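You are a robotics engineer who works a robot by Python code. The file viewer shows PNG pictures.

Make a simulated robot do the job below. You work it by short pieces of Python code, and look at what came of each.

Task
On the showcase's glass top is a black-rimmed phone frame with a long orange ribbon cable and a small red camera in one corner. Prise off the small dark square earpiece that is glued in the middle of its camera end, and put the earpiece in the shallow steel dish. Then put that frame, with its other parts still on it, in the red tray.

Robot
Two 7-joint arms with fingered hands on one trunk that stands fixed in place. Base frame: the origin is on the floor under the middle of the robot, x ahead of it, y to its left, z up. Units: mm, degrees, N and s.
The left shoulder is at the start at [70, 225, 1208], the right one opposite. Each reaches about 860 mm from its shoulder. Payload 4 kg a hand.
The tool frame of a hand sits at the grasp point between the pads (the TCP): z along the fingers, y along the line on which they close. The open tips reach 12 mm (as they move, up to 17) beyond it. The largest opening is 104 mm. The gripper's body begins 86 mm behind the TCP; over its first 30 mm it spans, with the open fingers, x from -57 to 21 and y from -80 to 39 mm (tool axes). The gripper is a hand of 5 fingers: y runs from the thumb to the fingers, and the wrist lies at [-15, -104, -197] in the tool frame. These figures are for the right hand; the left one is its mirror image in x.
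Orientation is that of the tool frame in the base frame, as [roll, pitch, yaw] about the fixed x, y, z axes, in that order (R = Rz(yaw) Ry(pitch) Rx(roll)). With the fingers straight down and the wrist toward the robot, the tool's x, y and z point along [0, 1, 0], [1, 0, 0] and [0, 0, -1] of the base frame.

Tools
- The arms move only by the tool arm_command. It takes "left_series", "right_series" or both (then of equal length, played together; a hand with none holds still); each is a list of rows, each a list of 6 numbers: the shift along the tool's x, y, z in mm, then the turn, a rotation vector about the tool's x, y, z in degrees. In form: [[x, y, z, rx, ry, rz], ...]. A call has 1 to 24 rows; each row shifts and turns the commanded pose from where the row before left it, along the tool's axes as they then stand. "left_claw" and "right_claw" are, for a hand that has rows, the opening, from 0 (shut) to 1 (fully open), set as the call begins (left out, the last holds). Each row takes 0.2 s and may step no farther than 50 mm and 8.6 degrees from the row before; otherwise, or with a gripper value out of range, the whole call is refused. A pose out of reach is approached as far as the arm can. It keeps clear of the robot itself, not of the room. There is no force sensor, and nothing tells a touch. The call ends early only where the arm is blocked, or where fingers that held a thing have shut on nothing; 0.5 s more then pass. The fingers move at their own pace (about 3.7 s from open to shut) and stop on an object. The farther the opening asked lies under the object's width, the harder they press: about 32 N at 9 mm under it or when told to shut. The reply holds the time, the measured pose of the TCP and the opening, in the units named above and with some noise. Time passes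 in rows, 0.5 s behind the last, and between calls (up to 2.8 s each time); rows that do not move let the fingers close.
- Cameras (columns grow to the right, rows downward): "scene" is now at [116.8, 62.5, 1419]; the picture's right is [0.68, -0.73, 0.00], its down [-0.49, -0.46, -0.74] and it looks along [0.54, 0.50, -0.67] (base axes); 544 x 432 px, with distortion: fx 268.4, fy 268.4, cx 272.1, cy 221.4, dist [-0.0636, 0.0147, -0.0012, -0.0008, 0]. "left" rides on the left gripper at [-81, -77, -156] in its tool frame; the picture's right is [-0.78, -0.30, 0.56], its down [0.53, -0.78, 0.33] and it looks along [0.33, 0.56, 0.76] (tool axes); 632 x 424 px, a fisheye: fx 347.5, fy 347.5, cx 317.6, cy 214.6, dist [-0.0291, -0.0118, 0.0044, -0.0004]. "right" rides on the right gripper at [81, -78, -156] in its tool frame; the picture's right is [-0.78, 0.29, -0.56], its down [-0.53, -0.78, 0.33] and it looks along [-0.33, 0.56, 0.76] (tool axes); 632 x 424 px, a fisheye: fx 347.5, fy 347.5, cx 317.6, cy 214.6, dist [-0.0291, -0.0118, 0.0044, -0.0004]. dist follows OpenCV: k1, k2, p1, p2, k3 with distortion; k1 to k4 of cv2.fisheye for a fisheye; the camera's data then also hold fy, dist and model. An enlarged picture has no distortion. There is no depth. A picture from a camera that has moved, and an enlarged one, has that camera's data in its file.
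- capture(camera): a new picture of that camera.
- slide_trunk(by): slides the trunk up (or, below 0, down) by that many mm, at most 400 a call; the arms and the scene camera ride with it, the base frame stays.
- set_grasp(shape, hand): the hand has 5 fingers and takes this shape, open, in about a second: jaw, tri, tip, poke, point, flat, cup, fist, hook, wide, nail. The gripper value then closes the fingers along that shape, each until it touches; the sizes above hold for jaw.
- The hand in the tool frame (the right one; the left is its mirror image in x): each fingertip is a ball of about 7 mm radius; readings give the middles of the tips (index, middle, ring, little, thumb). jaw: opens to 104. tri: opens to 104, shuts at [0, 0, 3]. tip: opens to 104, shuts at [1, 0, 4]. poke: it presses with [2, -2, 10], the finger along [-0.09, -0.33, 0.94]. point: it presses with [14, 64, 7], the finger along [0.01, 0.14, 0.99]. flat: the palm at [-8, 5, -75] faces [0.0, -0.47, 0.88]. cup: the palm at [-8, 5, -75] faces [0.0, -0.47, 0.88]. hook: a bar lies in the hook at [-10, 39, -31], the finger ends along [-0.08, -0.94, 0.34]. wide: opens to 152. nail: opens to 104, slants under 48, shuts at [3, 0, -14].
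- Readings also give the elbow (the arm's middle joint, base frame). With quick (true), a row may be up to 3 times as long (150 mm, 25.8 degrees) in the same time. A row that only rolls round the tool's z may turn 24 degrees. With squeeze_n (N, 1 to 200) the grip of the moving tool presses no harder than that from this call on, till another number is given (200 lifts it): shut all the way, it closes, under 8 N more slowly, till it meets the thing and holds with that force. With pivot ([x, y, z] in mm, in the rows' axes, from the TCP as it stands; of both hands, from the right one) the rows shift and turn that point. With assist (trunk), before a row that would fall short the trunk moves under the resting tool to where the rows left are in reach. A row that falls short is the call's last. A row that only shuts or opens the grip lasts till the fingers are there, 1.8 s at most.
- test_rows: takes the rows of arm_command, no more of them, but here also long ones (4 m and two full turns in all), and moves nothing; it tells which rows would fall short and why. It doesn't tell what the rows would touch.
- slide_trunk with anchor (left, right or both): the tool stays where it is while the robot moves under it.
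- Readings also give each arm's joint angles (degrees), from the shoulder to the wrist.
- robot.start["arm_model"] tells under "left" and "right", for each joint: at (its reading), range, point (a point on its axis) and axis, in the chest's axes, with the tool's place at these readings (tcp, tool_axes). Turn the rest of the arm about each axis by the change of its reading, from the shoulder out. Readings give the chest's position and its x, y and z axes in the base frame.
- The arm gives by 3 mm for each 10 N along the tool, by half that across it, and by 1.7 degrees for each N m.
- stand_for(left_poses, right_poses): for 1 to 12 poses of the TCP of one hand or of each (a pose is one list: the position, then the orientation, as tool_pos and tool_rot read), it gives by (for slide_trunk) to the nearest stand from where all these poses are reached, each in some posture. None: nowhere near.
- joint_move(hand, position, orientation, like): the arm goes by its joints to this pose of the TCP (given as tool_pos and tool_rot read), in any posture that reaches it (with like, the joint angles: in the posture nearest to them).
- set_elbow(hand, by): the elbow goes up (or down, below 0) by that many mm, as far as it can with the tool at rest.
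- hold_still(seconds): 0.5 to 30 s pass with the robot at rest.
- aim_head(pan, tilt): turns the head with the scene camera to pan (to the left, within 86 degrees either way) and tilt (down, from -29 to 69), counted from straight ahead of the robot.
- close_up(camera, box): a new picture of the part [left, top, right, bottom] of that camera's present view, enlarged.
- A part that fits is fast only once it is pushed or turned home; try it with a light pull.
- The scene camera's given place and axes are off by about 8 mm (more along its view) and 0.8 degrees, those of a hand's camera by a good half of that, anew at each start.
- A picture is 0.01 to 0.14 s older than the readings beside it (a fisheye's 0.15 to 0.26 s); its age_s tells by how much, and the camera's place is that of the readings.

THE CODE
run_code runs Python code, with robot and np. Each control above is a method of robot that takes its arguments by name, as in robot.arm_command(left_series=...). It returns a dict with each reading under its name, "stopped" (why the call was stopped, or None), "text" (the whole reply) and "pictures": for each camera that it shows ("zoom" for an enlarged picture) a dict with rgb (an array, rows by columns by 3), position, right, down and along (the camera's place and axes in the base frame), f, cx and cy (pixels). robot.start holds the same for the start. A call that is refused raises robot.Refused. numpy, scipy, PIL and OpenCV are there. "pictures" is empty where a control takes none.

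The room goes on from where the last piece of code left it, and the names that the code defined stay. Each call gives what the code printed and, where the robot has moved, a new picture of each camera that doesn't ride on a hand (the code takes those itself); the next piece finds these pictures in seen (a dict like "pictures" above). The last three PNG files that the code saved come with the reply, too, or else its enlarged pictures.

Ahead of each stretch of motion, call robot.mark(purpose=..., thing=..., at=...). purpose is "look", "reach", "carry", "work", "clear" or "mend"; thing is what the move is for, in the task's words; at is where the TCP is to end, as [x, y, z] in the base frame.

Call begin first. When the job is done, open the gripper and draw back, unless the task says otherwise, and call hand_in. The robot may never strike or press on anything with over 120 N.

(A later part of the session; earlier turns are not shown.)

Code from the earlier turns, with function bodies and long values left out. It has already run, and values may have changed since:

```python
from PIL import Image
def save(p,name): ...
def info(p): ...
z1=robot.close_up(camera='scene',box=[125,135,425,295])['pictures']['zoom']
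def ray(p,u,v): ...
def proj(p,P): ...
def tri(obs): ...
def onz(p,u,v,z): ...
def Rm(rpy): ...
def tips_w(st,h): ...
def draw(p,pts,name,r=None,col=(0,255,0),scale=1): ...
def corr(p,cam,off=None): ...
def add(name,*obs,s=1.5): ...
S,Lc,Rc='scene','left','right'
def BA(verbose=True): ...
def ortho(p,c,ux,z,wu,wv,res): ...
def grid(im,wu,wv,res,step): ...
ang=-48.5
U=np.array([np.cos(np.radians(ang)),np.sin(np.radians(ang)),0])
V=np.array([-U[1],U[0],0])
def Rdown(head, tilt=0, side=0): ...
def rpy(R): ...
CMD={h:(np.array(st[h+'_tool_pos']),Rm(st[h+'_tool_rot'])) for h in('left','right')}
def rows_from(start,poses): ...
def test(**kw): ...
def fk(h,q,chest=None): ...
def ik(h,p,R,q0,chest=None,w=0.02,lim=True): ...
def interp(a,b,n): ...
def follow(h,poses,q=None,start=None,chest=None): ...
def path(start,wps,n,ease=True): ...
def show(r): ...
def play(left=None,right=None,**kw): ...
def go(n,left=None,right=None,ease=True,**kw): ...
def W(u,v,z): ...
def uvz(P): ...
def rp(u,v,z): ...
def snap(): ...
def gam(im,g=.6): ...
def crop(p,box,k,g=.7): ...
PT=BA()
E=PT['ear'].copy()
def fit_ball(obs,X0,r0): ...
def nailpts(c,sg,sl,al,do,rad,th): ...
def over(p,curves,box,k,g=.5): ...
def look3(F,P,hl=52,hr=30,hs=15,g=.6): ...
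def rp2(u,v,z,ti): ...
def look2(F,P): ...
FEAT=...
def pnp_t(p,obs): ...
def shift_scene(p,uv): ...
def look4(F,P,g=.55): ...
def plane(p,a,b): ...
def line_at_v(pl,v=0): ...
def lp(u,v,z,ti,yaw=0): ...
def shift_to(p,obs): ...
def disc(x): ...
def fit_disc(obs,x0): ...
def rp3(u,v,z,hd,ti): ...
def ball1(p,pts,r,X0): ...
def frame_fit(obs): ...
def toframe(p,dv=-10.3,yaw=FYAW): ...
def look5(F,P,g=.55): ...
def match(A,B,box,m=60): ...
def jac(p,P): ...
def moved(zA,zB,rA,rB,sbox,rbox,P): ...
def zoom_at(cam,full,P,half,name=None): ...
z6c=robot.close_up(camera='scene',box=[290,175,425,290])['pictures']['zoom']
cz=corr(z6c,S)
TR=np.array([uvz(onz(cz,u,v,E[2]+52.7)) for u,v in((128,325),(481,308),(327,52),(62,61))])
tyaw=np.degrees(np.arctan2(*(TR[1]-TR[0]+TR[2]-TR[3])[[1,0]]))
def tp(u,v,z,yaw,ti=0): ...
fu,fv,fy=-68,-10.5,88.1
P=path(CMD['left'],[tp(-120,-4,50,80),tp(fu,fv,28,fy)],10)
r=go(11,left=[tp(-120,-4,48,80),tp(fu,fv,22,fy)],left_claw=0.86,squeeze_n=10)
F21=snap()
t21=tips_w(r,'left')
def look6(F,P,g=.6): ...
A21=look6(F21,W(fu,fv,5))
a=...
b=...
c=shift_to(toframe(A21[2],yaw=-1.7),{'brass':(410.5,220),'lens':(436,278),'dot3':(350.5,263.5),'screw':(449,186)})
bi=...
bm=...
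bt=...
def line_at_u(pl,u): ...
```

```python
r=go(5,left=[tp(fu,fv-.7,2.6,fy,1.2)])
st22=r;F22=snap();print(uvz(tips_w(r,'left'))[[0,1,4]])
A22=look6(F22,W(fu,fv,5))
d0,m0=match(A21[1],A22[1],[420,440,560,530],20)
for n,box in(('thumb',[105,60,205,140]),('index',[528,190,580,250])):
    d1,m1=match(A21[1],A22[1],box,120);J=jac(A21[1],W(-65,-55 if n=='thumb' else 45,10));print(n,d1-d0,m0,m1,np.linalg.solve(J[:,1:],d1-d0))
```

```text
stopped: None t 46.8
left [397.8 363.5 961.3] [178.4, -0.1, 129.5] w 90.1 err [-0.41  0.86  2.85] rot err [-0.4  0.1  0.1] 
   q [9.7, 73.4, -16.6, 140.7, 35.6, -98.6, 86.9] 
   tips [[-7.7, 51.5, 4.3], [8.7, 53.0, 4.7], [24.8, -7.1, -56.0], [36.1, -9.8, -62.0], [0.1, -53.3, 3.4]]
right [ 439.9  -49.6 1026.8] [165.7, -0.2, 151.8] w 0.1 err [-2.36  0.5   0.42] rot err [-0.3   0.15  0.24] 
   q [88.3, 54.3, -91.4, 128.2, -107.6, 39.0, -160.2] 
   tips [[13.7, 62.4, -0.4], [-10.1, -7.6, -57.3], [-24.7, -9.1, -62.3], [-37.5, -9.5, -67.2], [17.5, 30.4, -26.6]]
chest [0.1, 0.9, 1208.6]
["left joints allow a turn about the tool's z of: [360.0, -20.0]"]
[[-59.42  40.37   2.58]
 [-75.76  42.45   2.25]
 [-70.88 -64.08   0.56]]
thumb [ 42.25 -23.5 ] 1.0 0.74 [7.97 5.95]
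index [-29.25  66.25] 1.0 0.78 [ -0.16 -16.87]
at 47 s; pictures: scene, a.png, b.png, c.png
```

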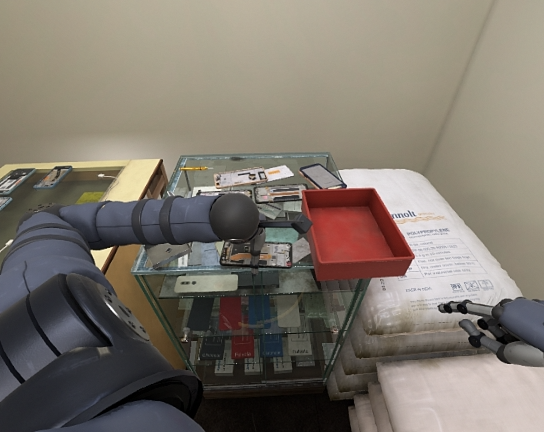

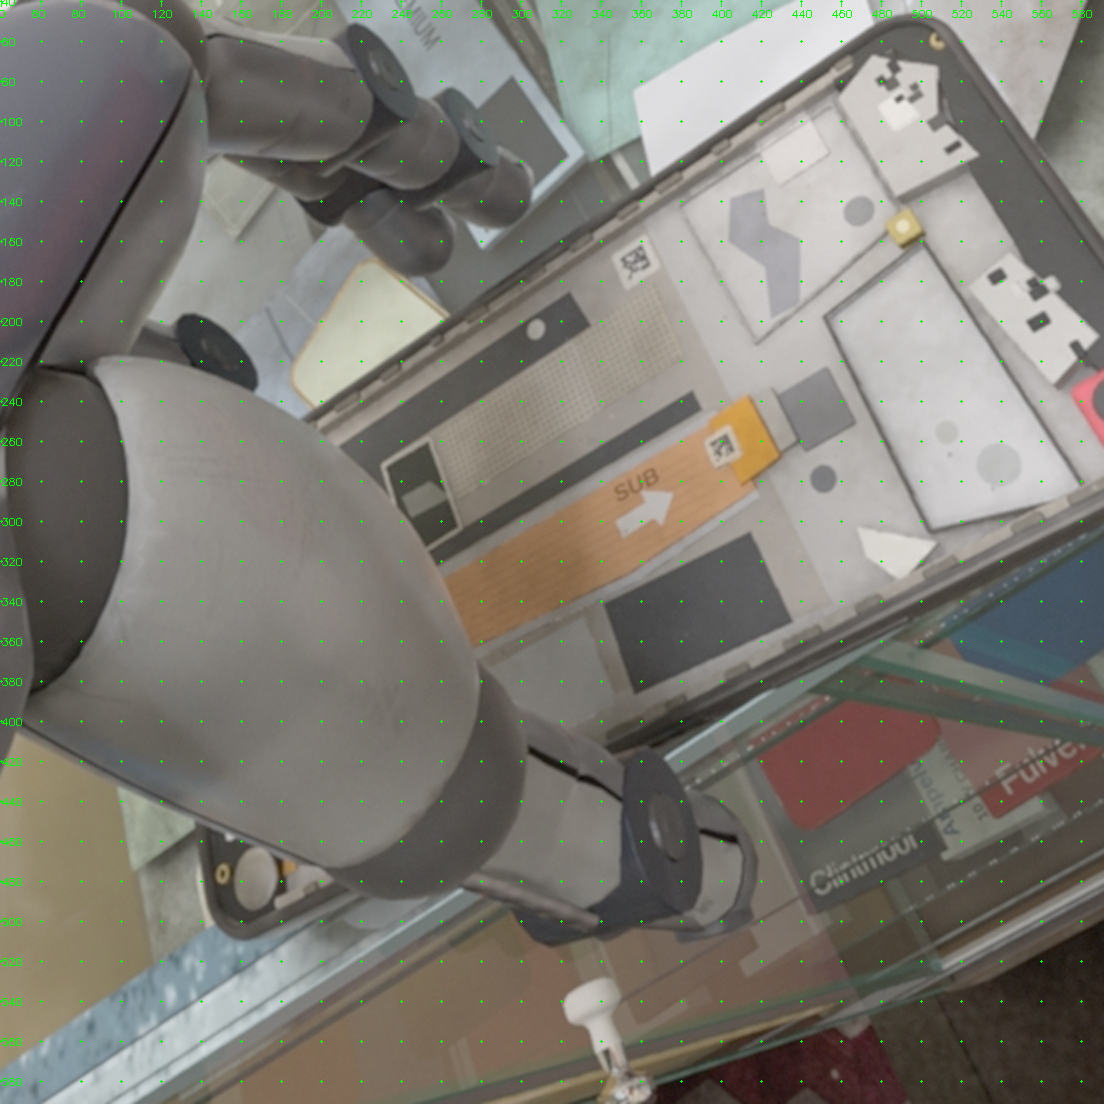

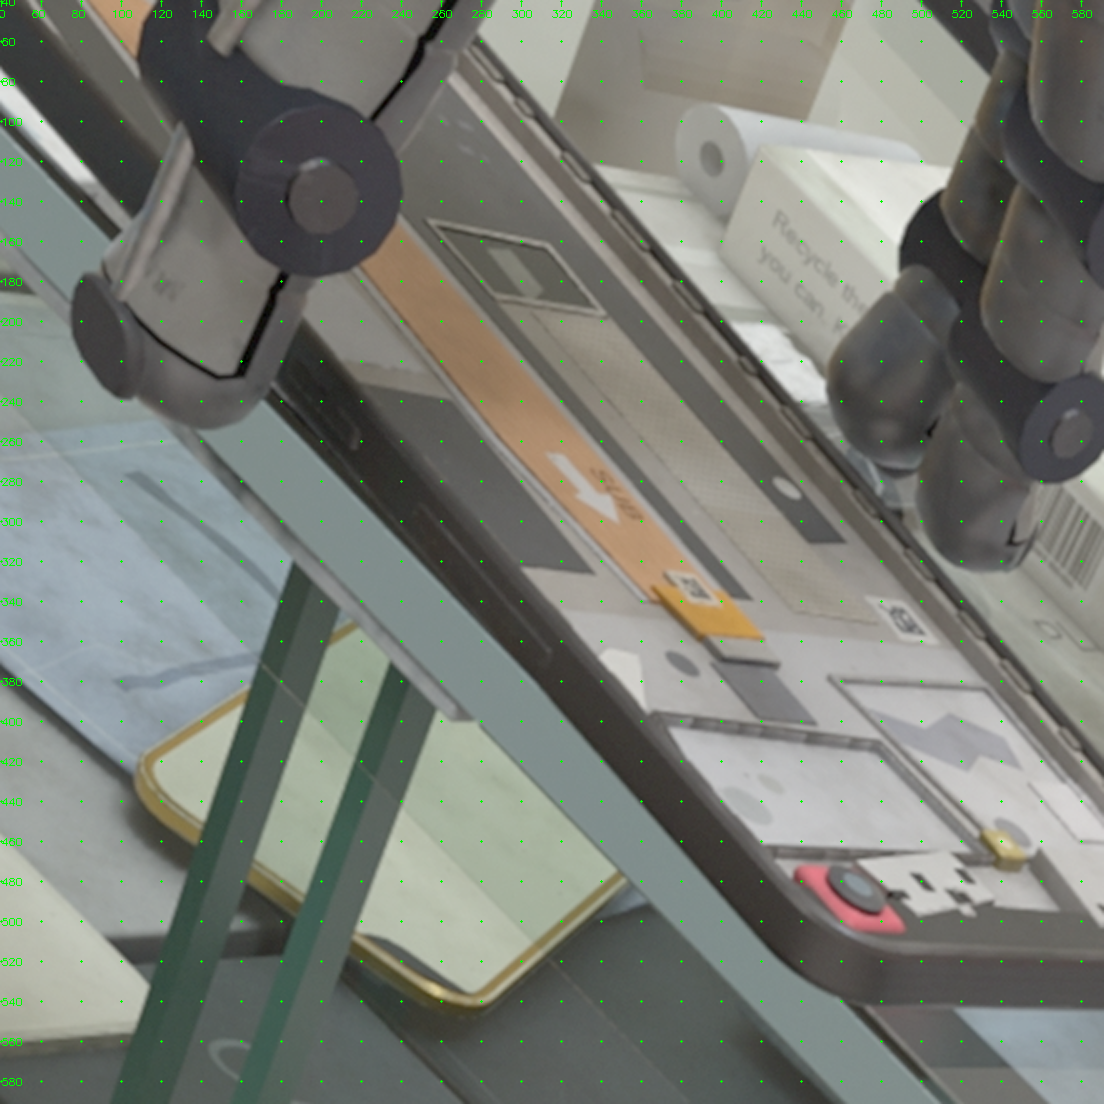

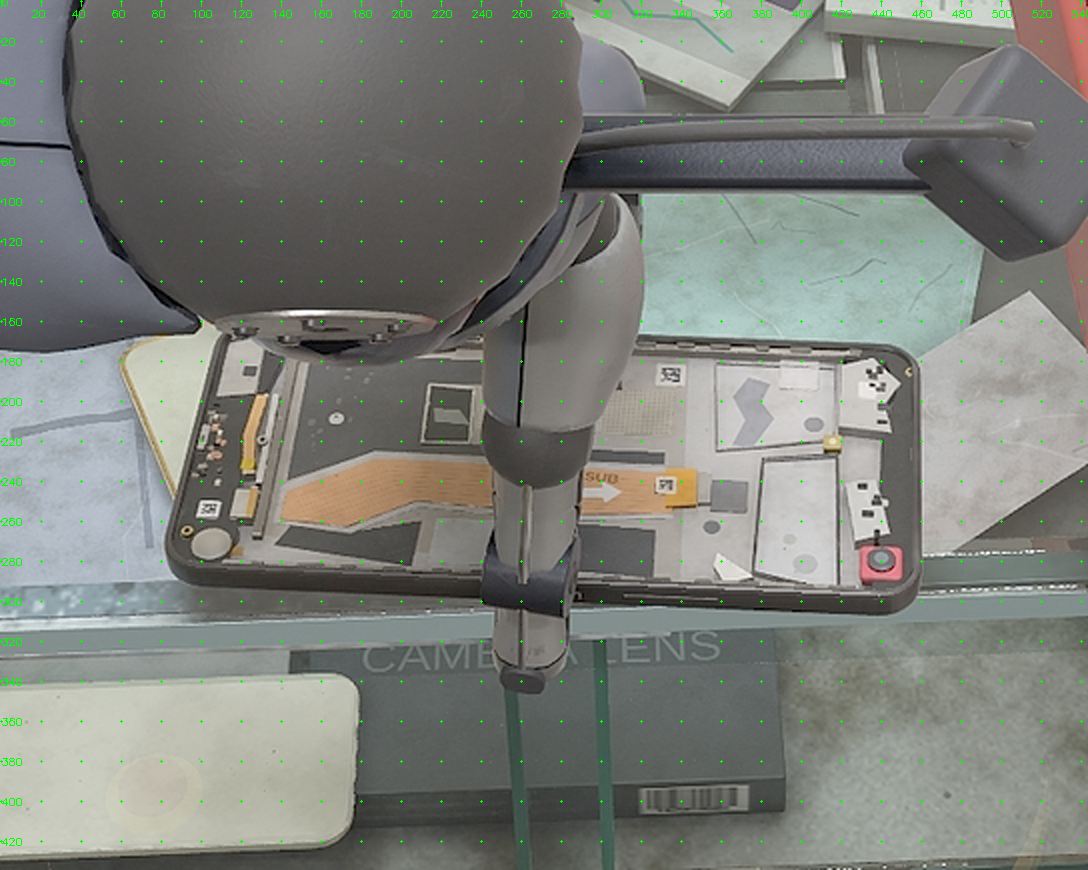

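```python
r=play(left=[tp(fu,fv-.7,1.8,fy,1.2)]*3,left_claw=0,squeeze_n=10)
st23=r;F23=snap();print(uvz(tips_w(r,'left'))[[0,1,4]])
A23=look6(F23,W(fu,fv,5))
```

```text
stopped: None t 49.8
left [398.2 363.9 961.1] [178.2, 0.0, 129.6] w 69.3 err [-0.01  1.26  3.45] rot err [-0.6  0.  -0. ] 
   q [9.7, 73.3, -16.7, 140.7, 35.3, -98.6, 86.9] 
   tips [[-8.8, 40.5, 4.5], [7.8, 39.9, 2.3], [24.6, -6.9, -63.1], [36.7, -6.9, -68.5], [0.1, -44.2, 3.2]]
right [ 439.8  -49.6 1026.9] [165.7, -0.2, 151.8] w 0.1 err [-2.46  0.5   0.52] rot err [-0.3   0.15  0.24] 
   q [88.3, 54.3, -91.3, 128.2, -107.6, 39.0, -160.2] 
   tips [[13.7, 62.4, -0.4], [-10.1, -7.6, -57.3], [-24.7, -9.1, -62.3], [-37.5, -9.5, -67.2], [17.5, 30.4, -26.6]]
chest [0.0, 0.9, 1208.5]
["left joints allow a turn about the tool's z of: [360.0, -20.0]"]
[[-58.81  29.94   2.02]
 [-75.42  29.82   4.2 ]
 [-70.51 -54.42   0.66]]
at 50 s; pictures: scene, a.png, b.png, c.png
```

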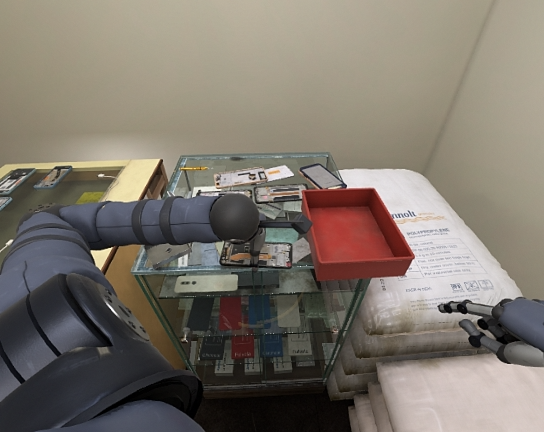

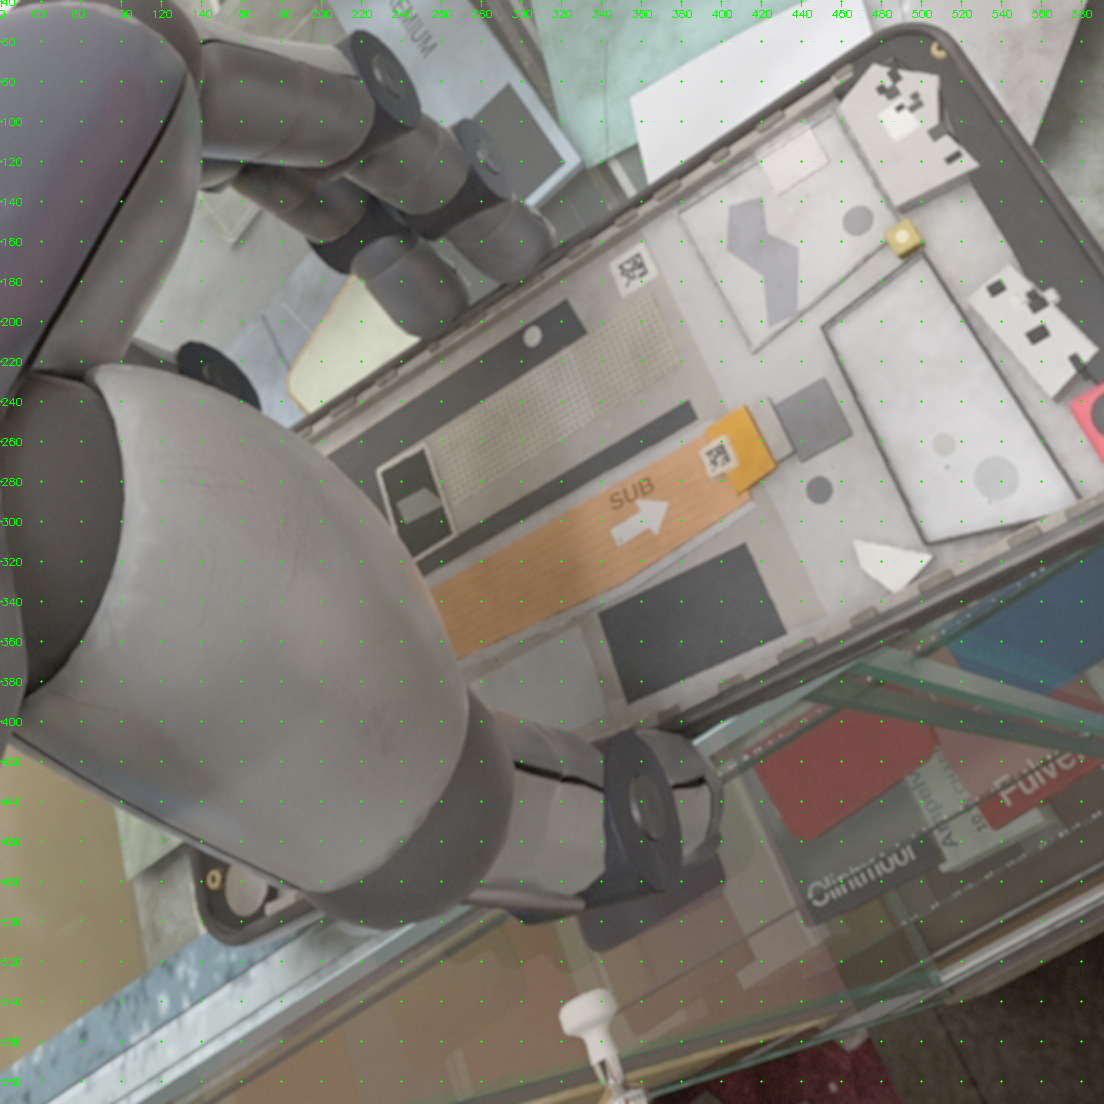

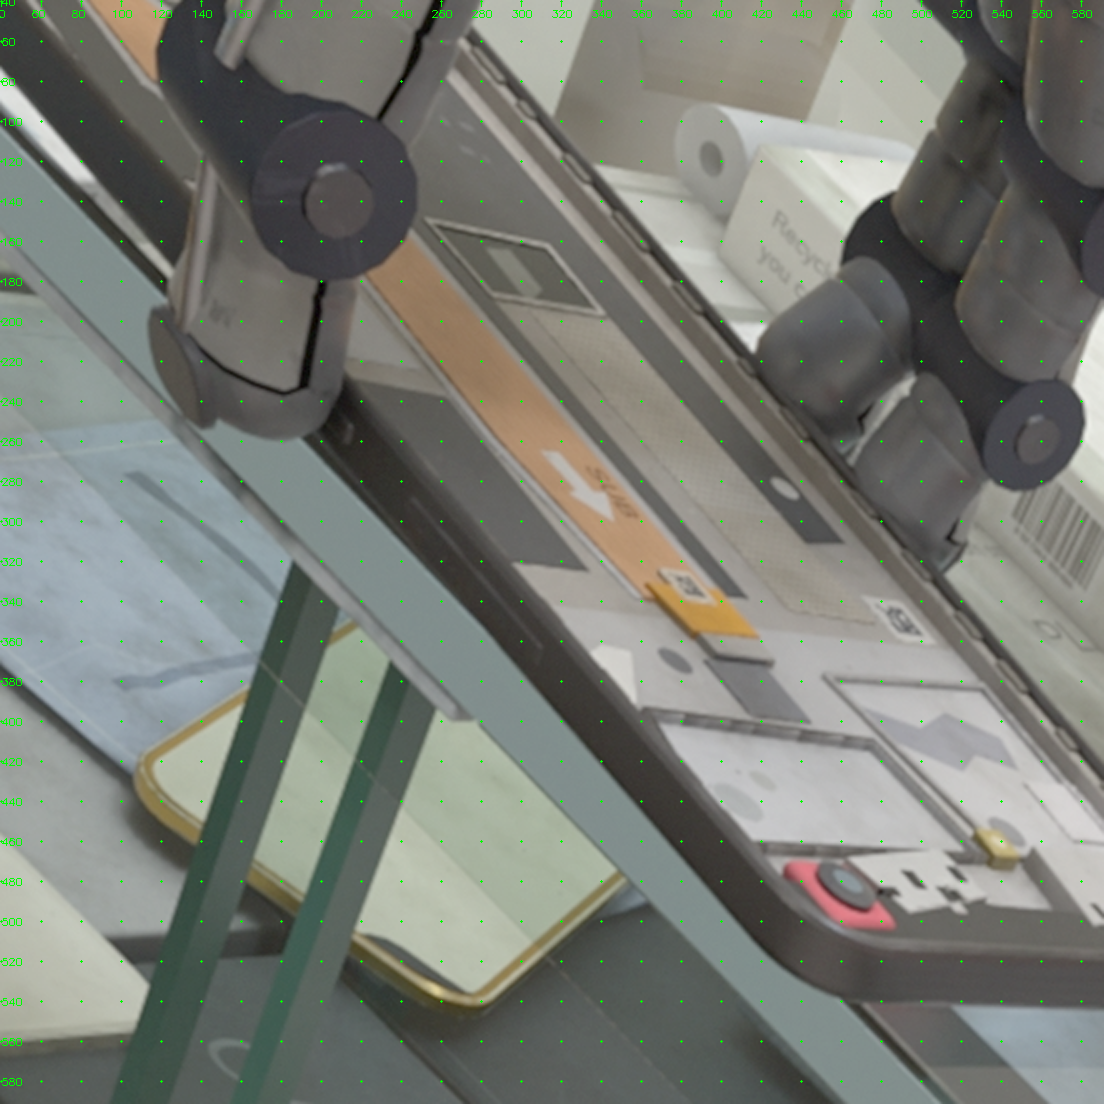

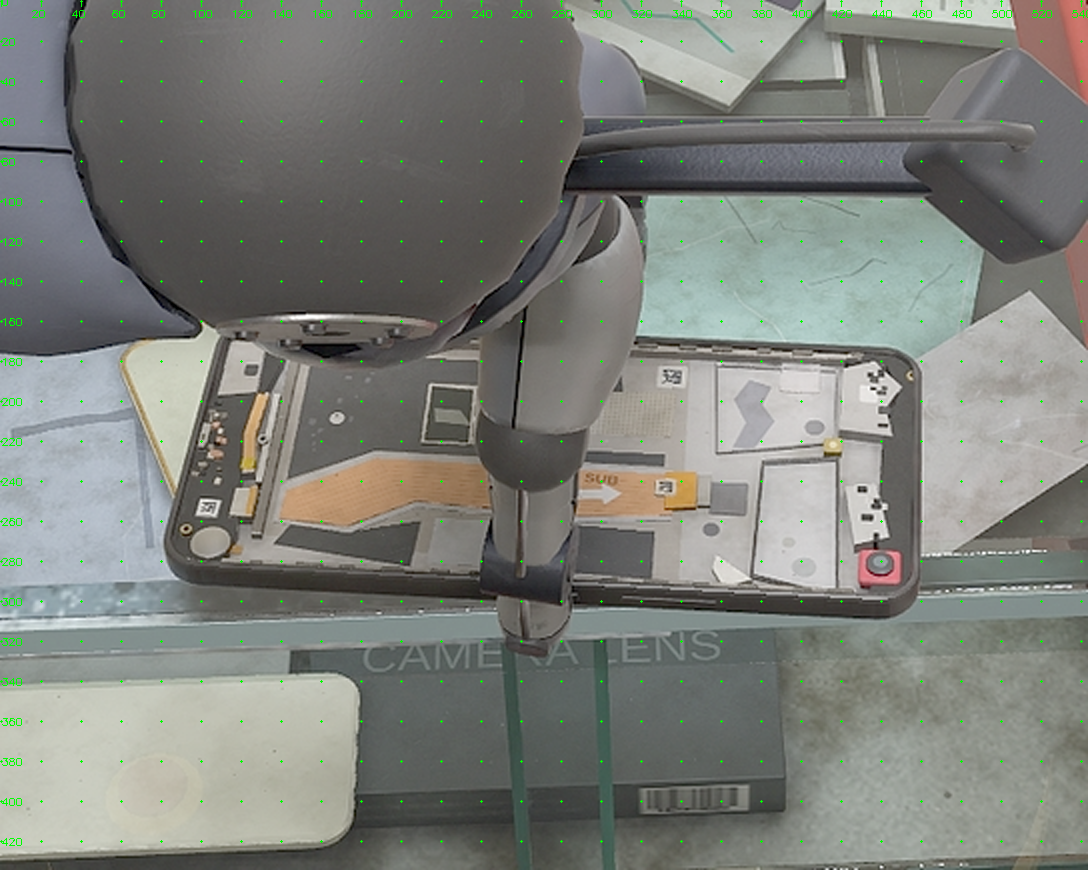

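```python
robot.mark(purpose='carry',thing='phone frame',at=[float(x) for x in W(142,48,6)])
def handview(): return robot.close_up(camera='left',box=[290,150,530,390])['pictures']['zoom']
h0=handview()
r=play(left=[tp(fu,fv-.5,4,fy,1.2),tp(fu,fv+.5,8.5,fy,1.2),tp(fu,fv+2.5,14,fy-.5,1.2),tp(fu,fv+4,18,fy-1,1.2)])
st24=r;F24=snap();print(uvz(tips_w(r,'left'))[[0,1,4]])
A24=look6(F24,W(fu,fv,15));h1=handview()
Image.fromarray(gam(np.hstack([h0['rgb'],h1['rgb']]))).save('a.png')
```

```text
stopped: None t 50.9
left [403.3 366.5 974.9] [178.7, -0.2, 128.7] w 68.7 err [1.57 0.75 1.05] rot err [-0.1  0.2 -0.1] 
   q [11.4, 74.5, -14.5, 140.2, 39.3, -98.7, 84.7] 
   tips [[-9.0, 38.9, 4.2], [7.7, 38.3, 3.4], [24.9, -4.8, -65.0], [37.2, -6.2, -71.1], [0.6, -44.5, 3.6]]
right [ 440.6  -50.1 1027.5] [165.8, -0.2, 151.8] w 0.1 err [-1.66 -0.    1.12] rot err [-0.2   0.15  0.24] 
   q [88.3, 54.3, -91.3, 128.2, -107.6, 39.0, -160.2] 
   tips [[13.7, 62.4, -0.4], [-10.1, -7.6, -57.3], [-24.7, -9.1, -62.3], [-37.5, -9.5, -67.2], [17.5, 30.4, -26.6]]
chest [0.4, 1.2, 1208.5]
["left joints allow a turn about the tool's z of: [10.0, -20.0]"]
[[-56.64  33.67  15.7 ]
 [-73.34  33.87  16.55]
 [-70.3  -49.15  14.44]]
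at 51 s; pictures: scene, b.png, c.png, a.png
```

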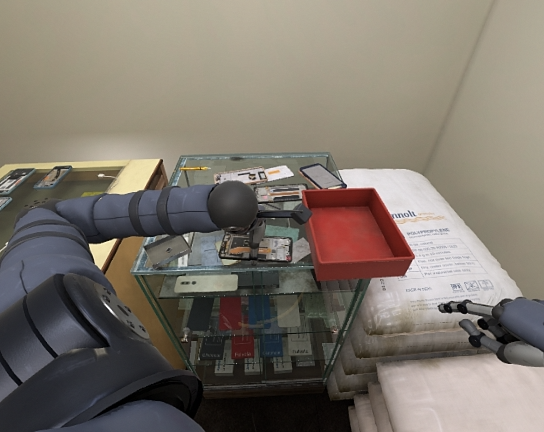

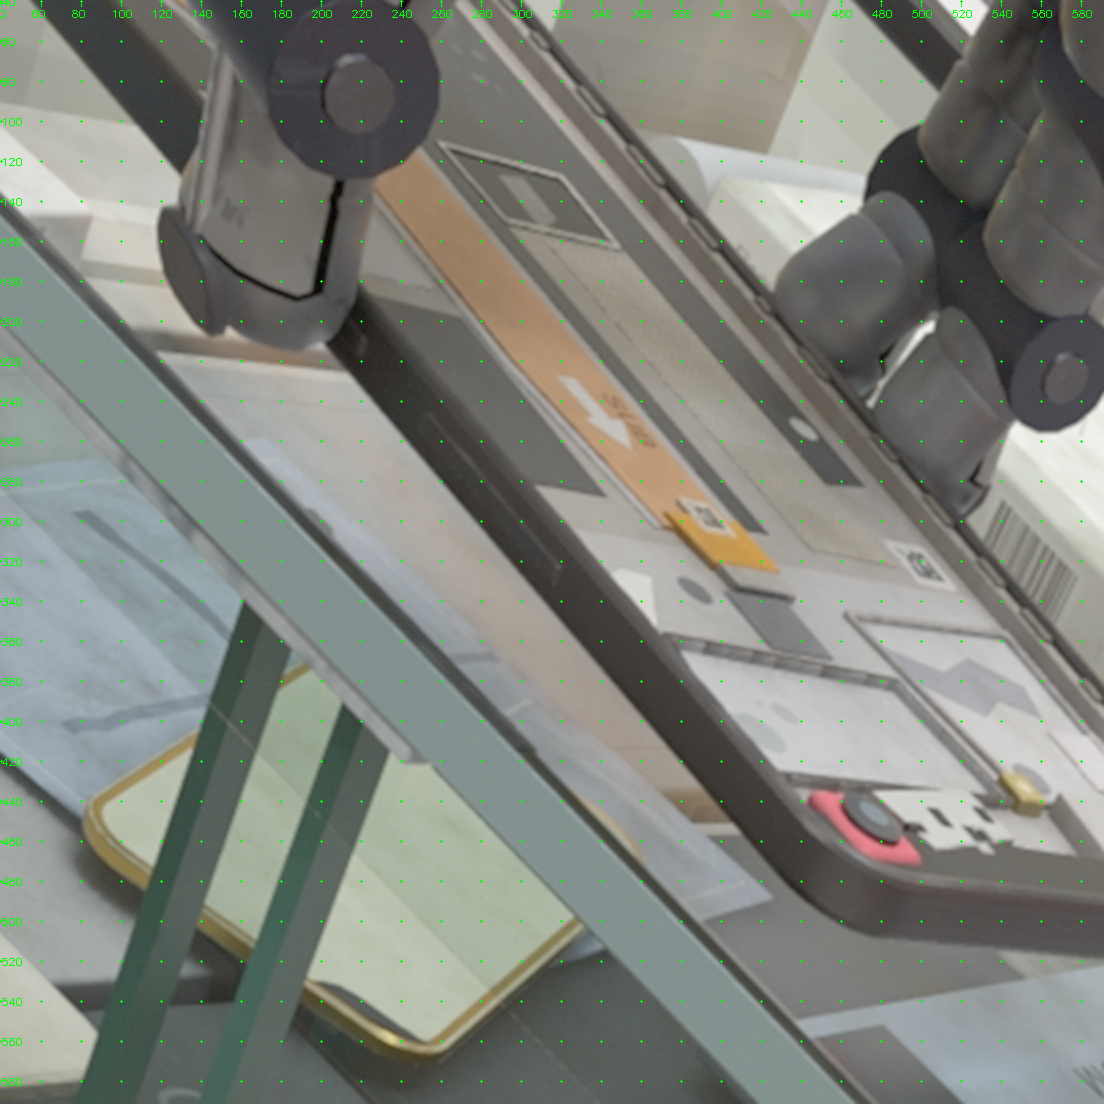

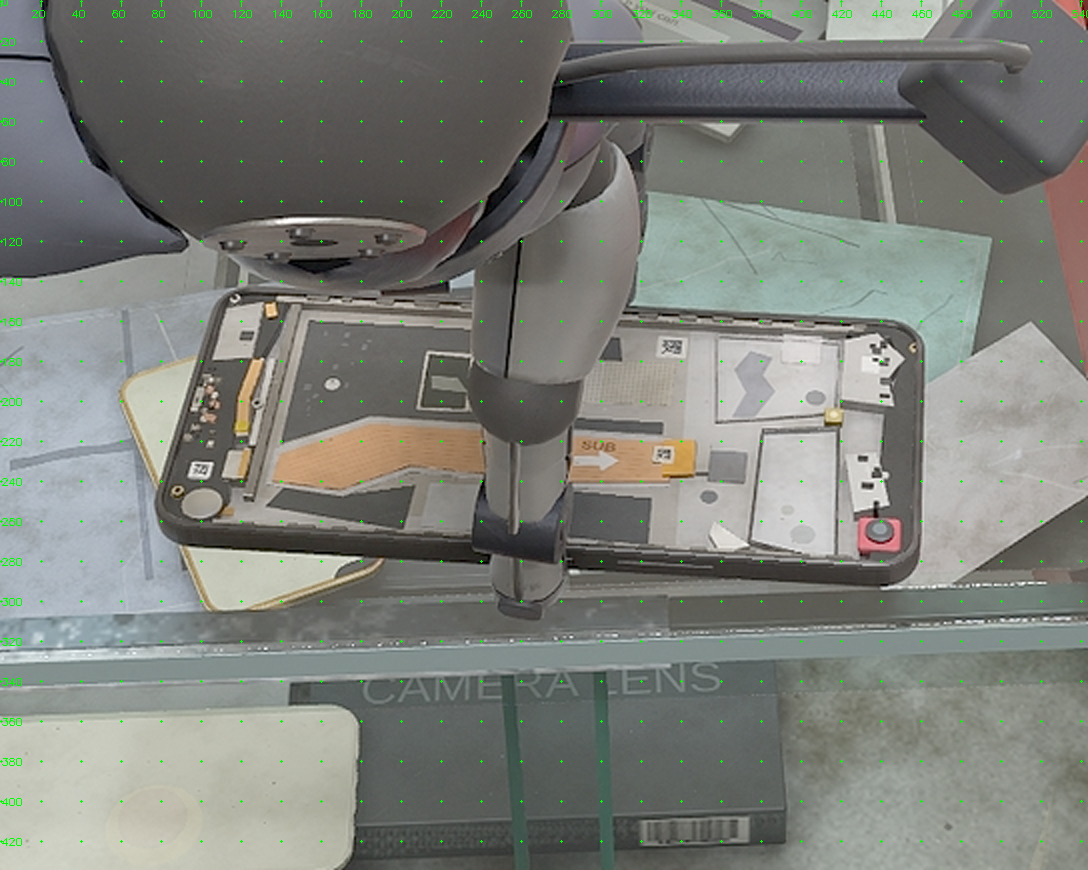

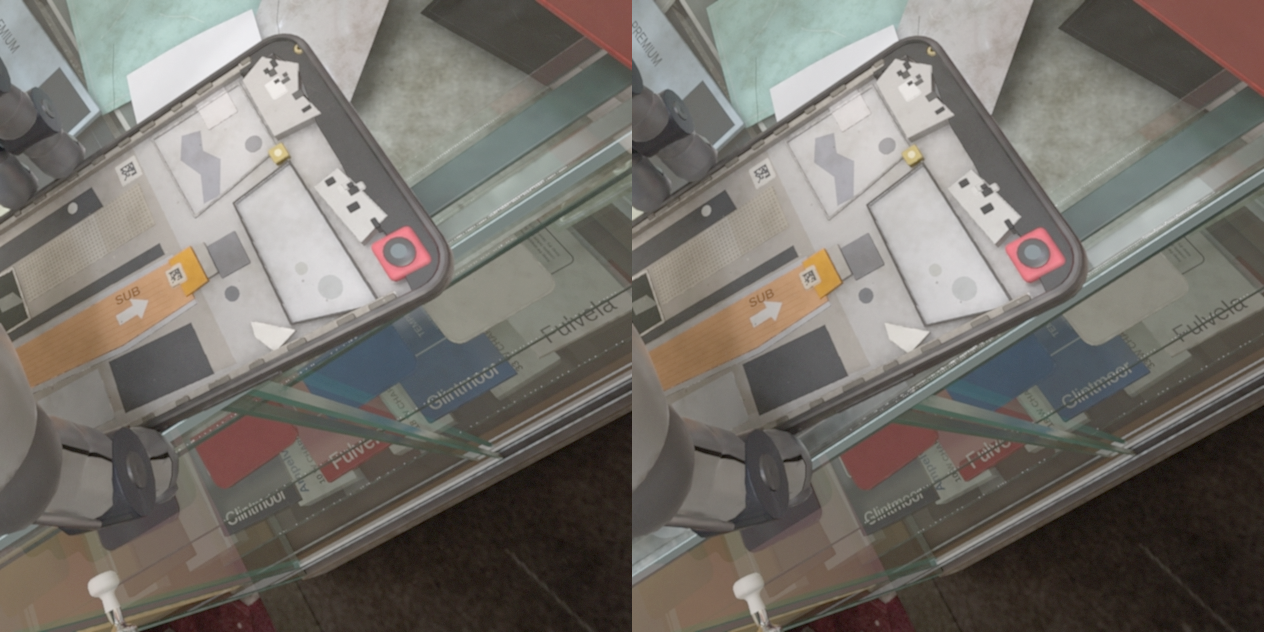

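```python
ty=tyaw+.5
P=path(CMD['left'],[tp(-62,25,66,70,1.2),tp(-30,42,91,47,1.4),tp(70,48,96,17,1.8),tp(134,48,86,6,2),tp(143,48,55,ty,2),tp(143,48,19,ty,2)],20)
rr=np.array(rows_from(CMD['left'],P));print(np.linalg.norm(rr[:,:3],axis=1).max(),np.linalg.norm(rr[:,3:],axis=1).max())
t=test(left=P)
if 'every row is in reach' in t['text']:
    r=play(left=P)
    st25=r;F25=snap();print(uvz(tips_w(r,'left'))[[0,1,4]])
    h2=handview();Image.fromarray(gam(np.hstack([h1['rgb'],h2['rgb']]))).save('a.png')
    z6d=robot.close_up(camera='scene',box=[290,175,425,290])['pictures']['zoom'];Image.fromarray(crop(z6d,[0,0,544,435],2,.7)).save('c.png')
    save(F25['left'],'b.png')
```

```text
38.75412801419595 6.682987588757842
every row is in reach
left fingertips at the last pose, as now bent (base frame): [[604.0, 211.0, 974.0], [616.0, 223.0, 975.0], [594.0, 267.0, 1042.0], [602.0, 277.0, 1048.0], [550.0, 275.0, 972.0]]
stopped: None t 55.4
left [583.  243.  977.8] [177.9, 0.0, 46.3] w 68.7 err [ 0.64 -0.84  2.95] rot err [-0.1   0.   -0.01] 
   q [-60.4, 129.4, 40.5, 96.8, 121.5, -25.3, -20.7] 
   tips [[-9.0, 38.9, 4.2], [8.9, 38.8, 3.9], [24.8, -4.4, -66.5], [37.2, -6.2, -71.1], [0.6, -44.5, 3.6]]
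right [ 440.7  -50.  1027.3] [165.8, -0.2, 151.8] w 0.1 err [-1.56  0.1   0.92] rot err [-0.2   0.15  0.24] 
   q [88.3, 54.3, -91.4, 128.2, -107.7, 38.9, -160.2] 
   tips [[13.7, 62.4, -0.4], [-10.1, -7.6, -57.3], [-24.7, -9.1, -62.3], [-37.5, -9.5, -67.2], [17.5, 30.4, -26.6]]
chest [0.5, 0.3, 1208.9]
["left joints allow a turn about the tool's z of: [40.0, -10.0]"]
[[183.7   42.22  19.18]
 [182.09  60.05  19.47]
 [ 99.82  44.81  16.72]]
at 55 s; pictures: scene, a.png, c.png, b.png
```

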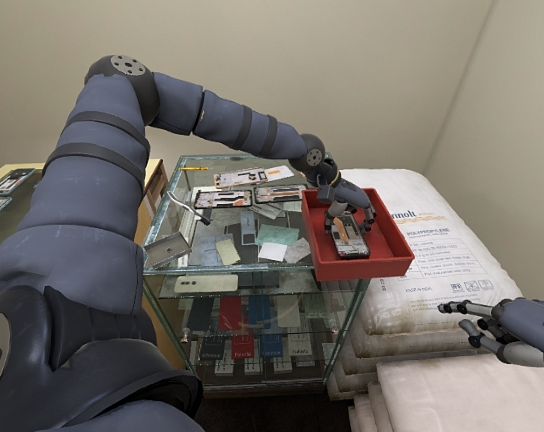

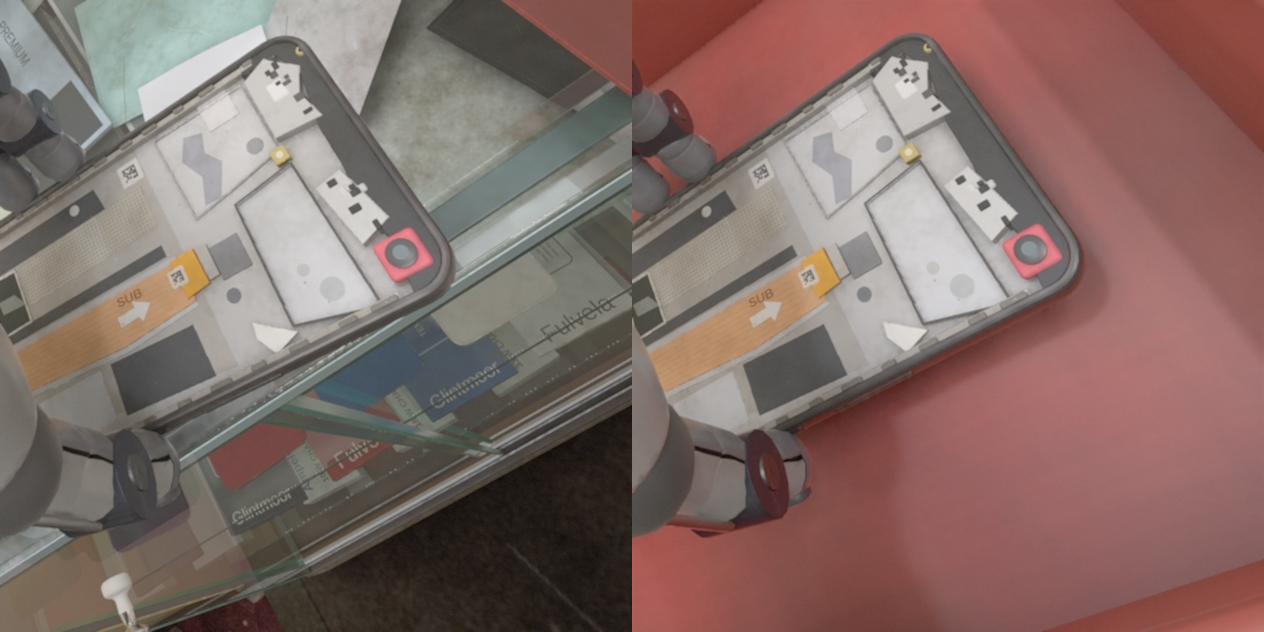

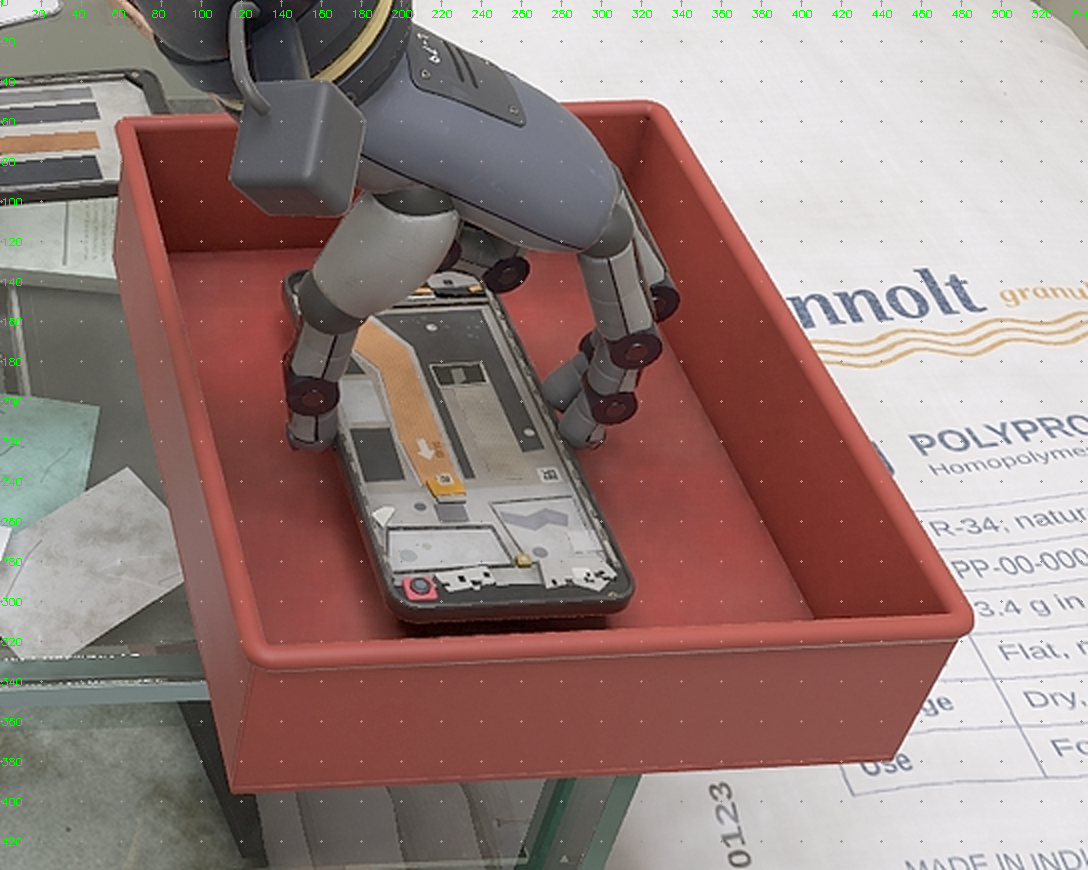

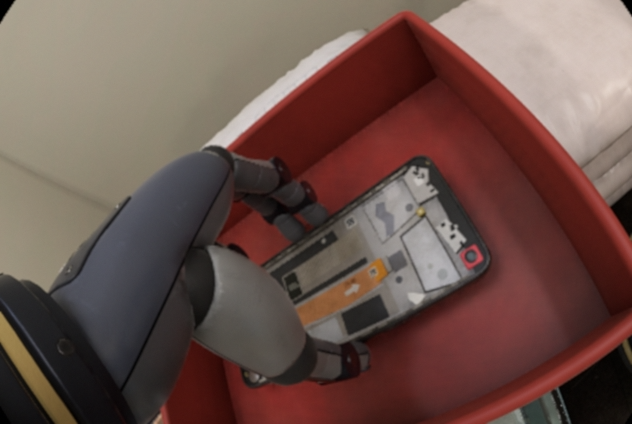

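```python
cL=corr(F25['left'],Lc);cS=corr(z6d,S);cH=corr(h2,Lc)
print('floor/right wall',line_at_v([plane(cL,(437,76),(320,160)),plane(cS,(345,190),(405,306))],-10))
print('rim right',line_at_v([plane(cL,(395,19),(260,112)),plane(cS,(400,174),(476,300))],-10))
for n,o in {'lens':[(cH,1031-632,249),(cS,210,292)],'screw':[(cH,927-632,47),(cS,306,297)],'wdot2':[(cH,706-632,211),(cS,264,215)],'dot3':[(cH,864-632,295),(cS,210,252)]}.items():
    X,e=tri(o);print(n,uvz(X),e)
t=test(left=[tp(143,48,5,ty,2),tp(143,48,90,ty,2),tp(100,40,170,ty+8,2)])
```

```text
floor/right wall [242.64 -10.    -1.2 ]
rim right [241.15 -10.    60.52]
lens [119.32 -27.53  20.6 ] [0.4, 0.4]
screw [175.58 -28.92  18.7 ] [0.2, 0.2]
wdot2 [168.25  44.13  14.43] [0.3, 0.3]
dot3 [126.77   9.38  15.85] [0.5, 0.5]
every row is in reach
left fingertips at the last pose, as now bent (base frame): [[574.0, 241.0, 1125.0], [585.0, 255.0, 1125.0], [557.0, 295.0, 1194.0], [563.0, 306.0, 1198.0], [511.0, 297.0, 1123.0]]
at 55 s; pictures: scene
```

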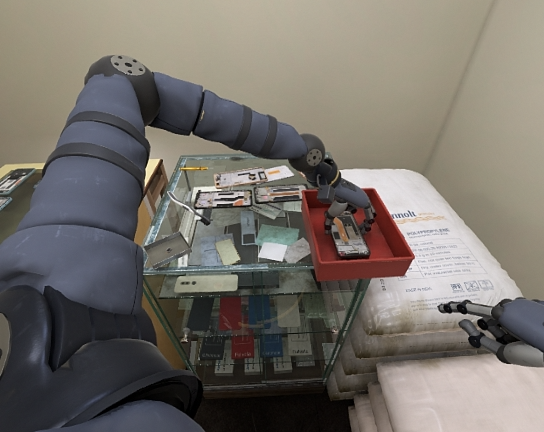

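```python
r=play(left=[tp(143,48,z,ty,2) for z in(16,12,9,7,5.8)])
st26=r;F26=snap()
h3=handview();Image.fromarray(gam(np.hstack([h2['rgb'],h3['rgb']]))).save('a.png')
z6e=robot.close_up(camera='scene',box=[290,175,425,290])['pictures']['zoom'];Image.fromarray(crop(z6e,[0,0,544,435],2,.7)).save('c.png')
```

```text
stopped: None t 56.6
left [584.1 242.4 965.4] [177.9, -0.1, 46.3] w 68.9 err [ 1.74 -1.44  3.75] rot err [-0.1   0.1  -0.01] 
   q [-62.2, 129.9, 40.6, 96.1, 121.2, -24.0, -21.1] 
   tips [[-9.0, 38.9, 4.2], [8.9, 38.8, 3.9], [24.8, -4.4, -66.5], [37.2, -6.2, -71.1], [0.7, -44.7, 3.3]]
right [ 440.1  -50.3 1027.7] [165.7, -0.2, 151.8] w 0.1 err [-2.16 -0.2   1.32] rot err [-0.3   0.15  0.24] 
   q [88.3, 54.3, -91.4, 128.2, -107.7, 38.9, -160.2] 
   tips [[13.7, 62.4, -0.4], [-10.1, -7.6, -57.3], [-24.7, -9.1, -62.3], [-37.5, -9.5, -67.2], [17.5, 30.4, -26.6]]
chest [-0.9, -0.2, 1208.6]
["left joints allow a turn about the tool's z of: [40.0, -10.0]"]
at 57 s; pictures: scene, a.png, c.png
```

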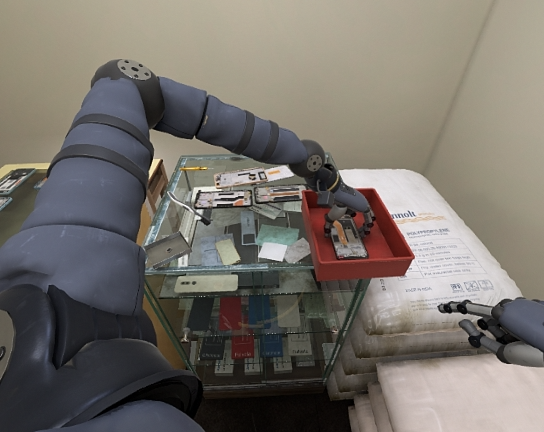

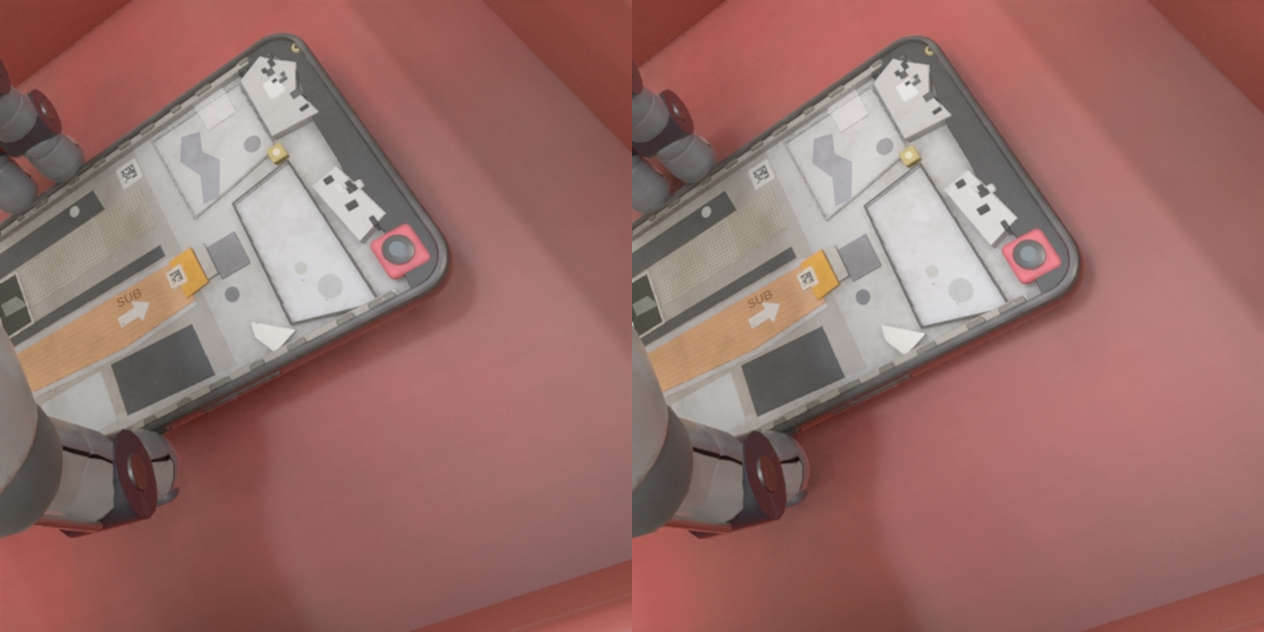

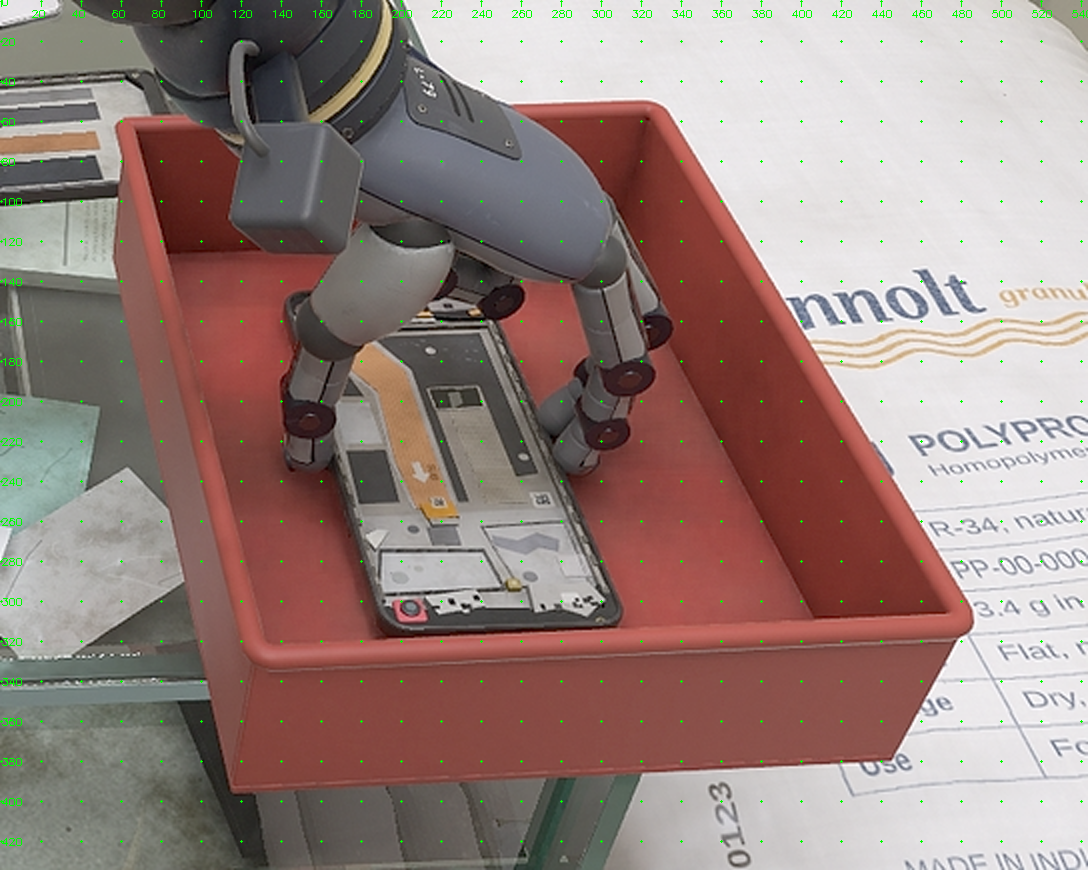

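```python
endp=tp(70,35,200,ty+12,2)
robot.mark(purpose='clear',thing='phone frame',at=[float(x) for x in endp[0]])
P=[CMD['left']]*2+path(CMD['left'],[tp(143,48,40,ty,2),tp(140,48,95,ty+.5,2),endp],11)
r=play(left=P,left_claw=0.88)
F27=snap()
z6f=robot.close_up(camera='scene',box=[290,175,425,290])['pictures']['zoom']
z5f=robot.close_up(camera='scene',box=[130,215,210,280])['pictures']['zoom']
Image.fromarray(np.hstack([z5f['rgb'],z6f['rgb']])).save('a.png')
zoom_at('left',corr(F27['left'],Lc),W(143,40,0),110,'b.png')
z1f=robot.close_up(camera='scene',box=[125,135,425,295])['pictures']['zoom'];Image.fromarray(np.hstack([z1['rgb'],z1f['rgb']])).save('c.png')
```

```text
stopped: None t 60.5
left [ 522.8  289.2 1157.1] [177.7, -0.1, 58.1] w 92.4 err [-1.45 -0.7   1.25] rot err [-0.3   0.09  0.19] 
   q [-25.5, 120.1, 33.8, 106.6, 117.7, -47.6, -1.1] 
   tips [[-8.4, 52.9, 4.3], [8.6, 52.3, 3.9], [24.9, -7.1, -56.0], [36.0, -7.4, -61.5], [0.5, -55.2, 3.5]]
right [ 440.5  -50.3 1027.5] [165.8, -0.3, 151.8] w 0.1 err [-1.76 -0.2   1.12] rot err [-0.2   0.24  0.27] 
   q [88.4, 54.3, -91.3, 128.2, -107.5, 39.0, -160.3] 
   tips [[13.7, 62.4, -0.4], [-10.1, -7.6, -57.3], [-24.7, -9.1, -62.3], [-37.5, -9.5, -67.2], [17.5, 30.4, -26.6]]
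chest [1.1, 0.8, 1207.2]
["left joints allow a turn about the tool's z of: [120.0, -140.0]"]
at 60 s; pictures: scene, a.png, b.png, c.png
```

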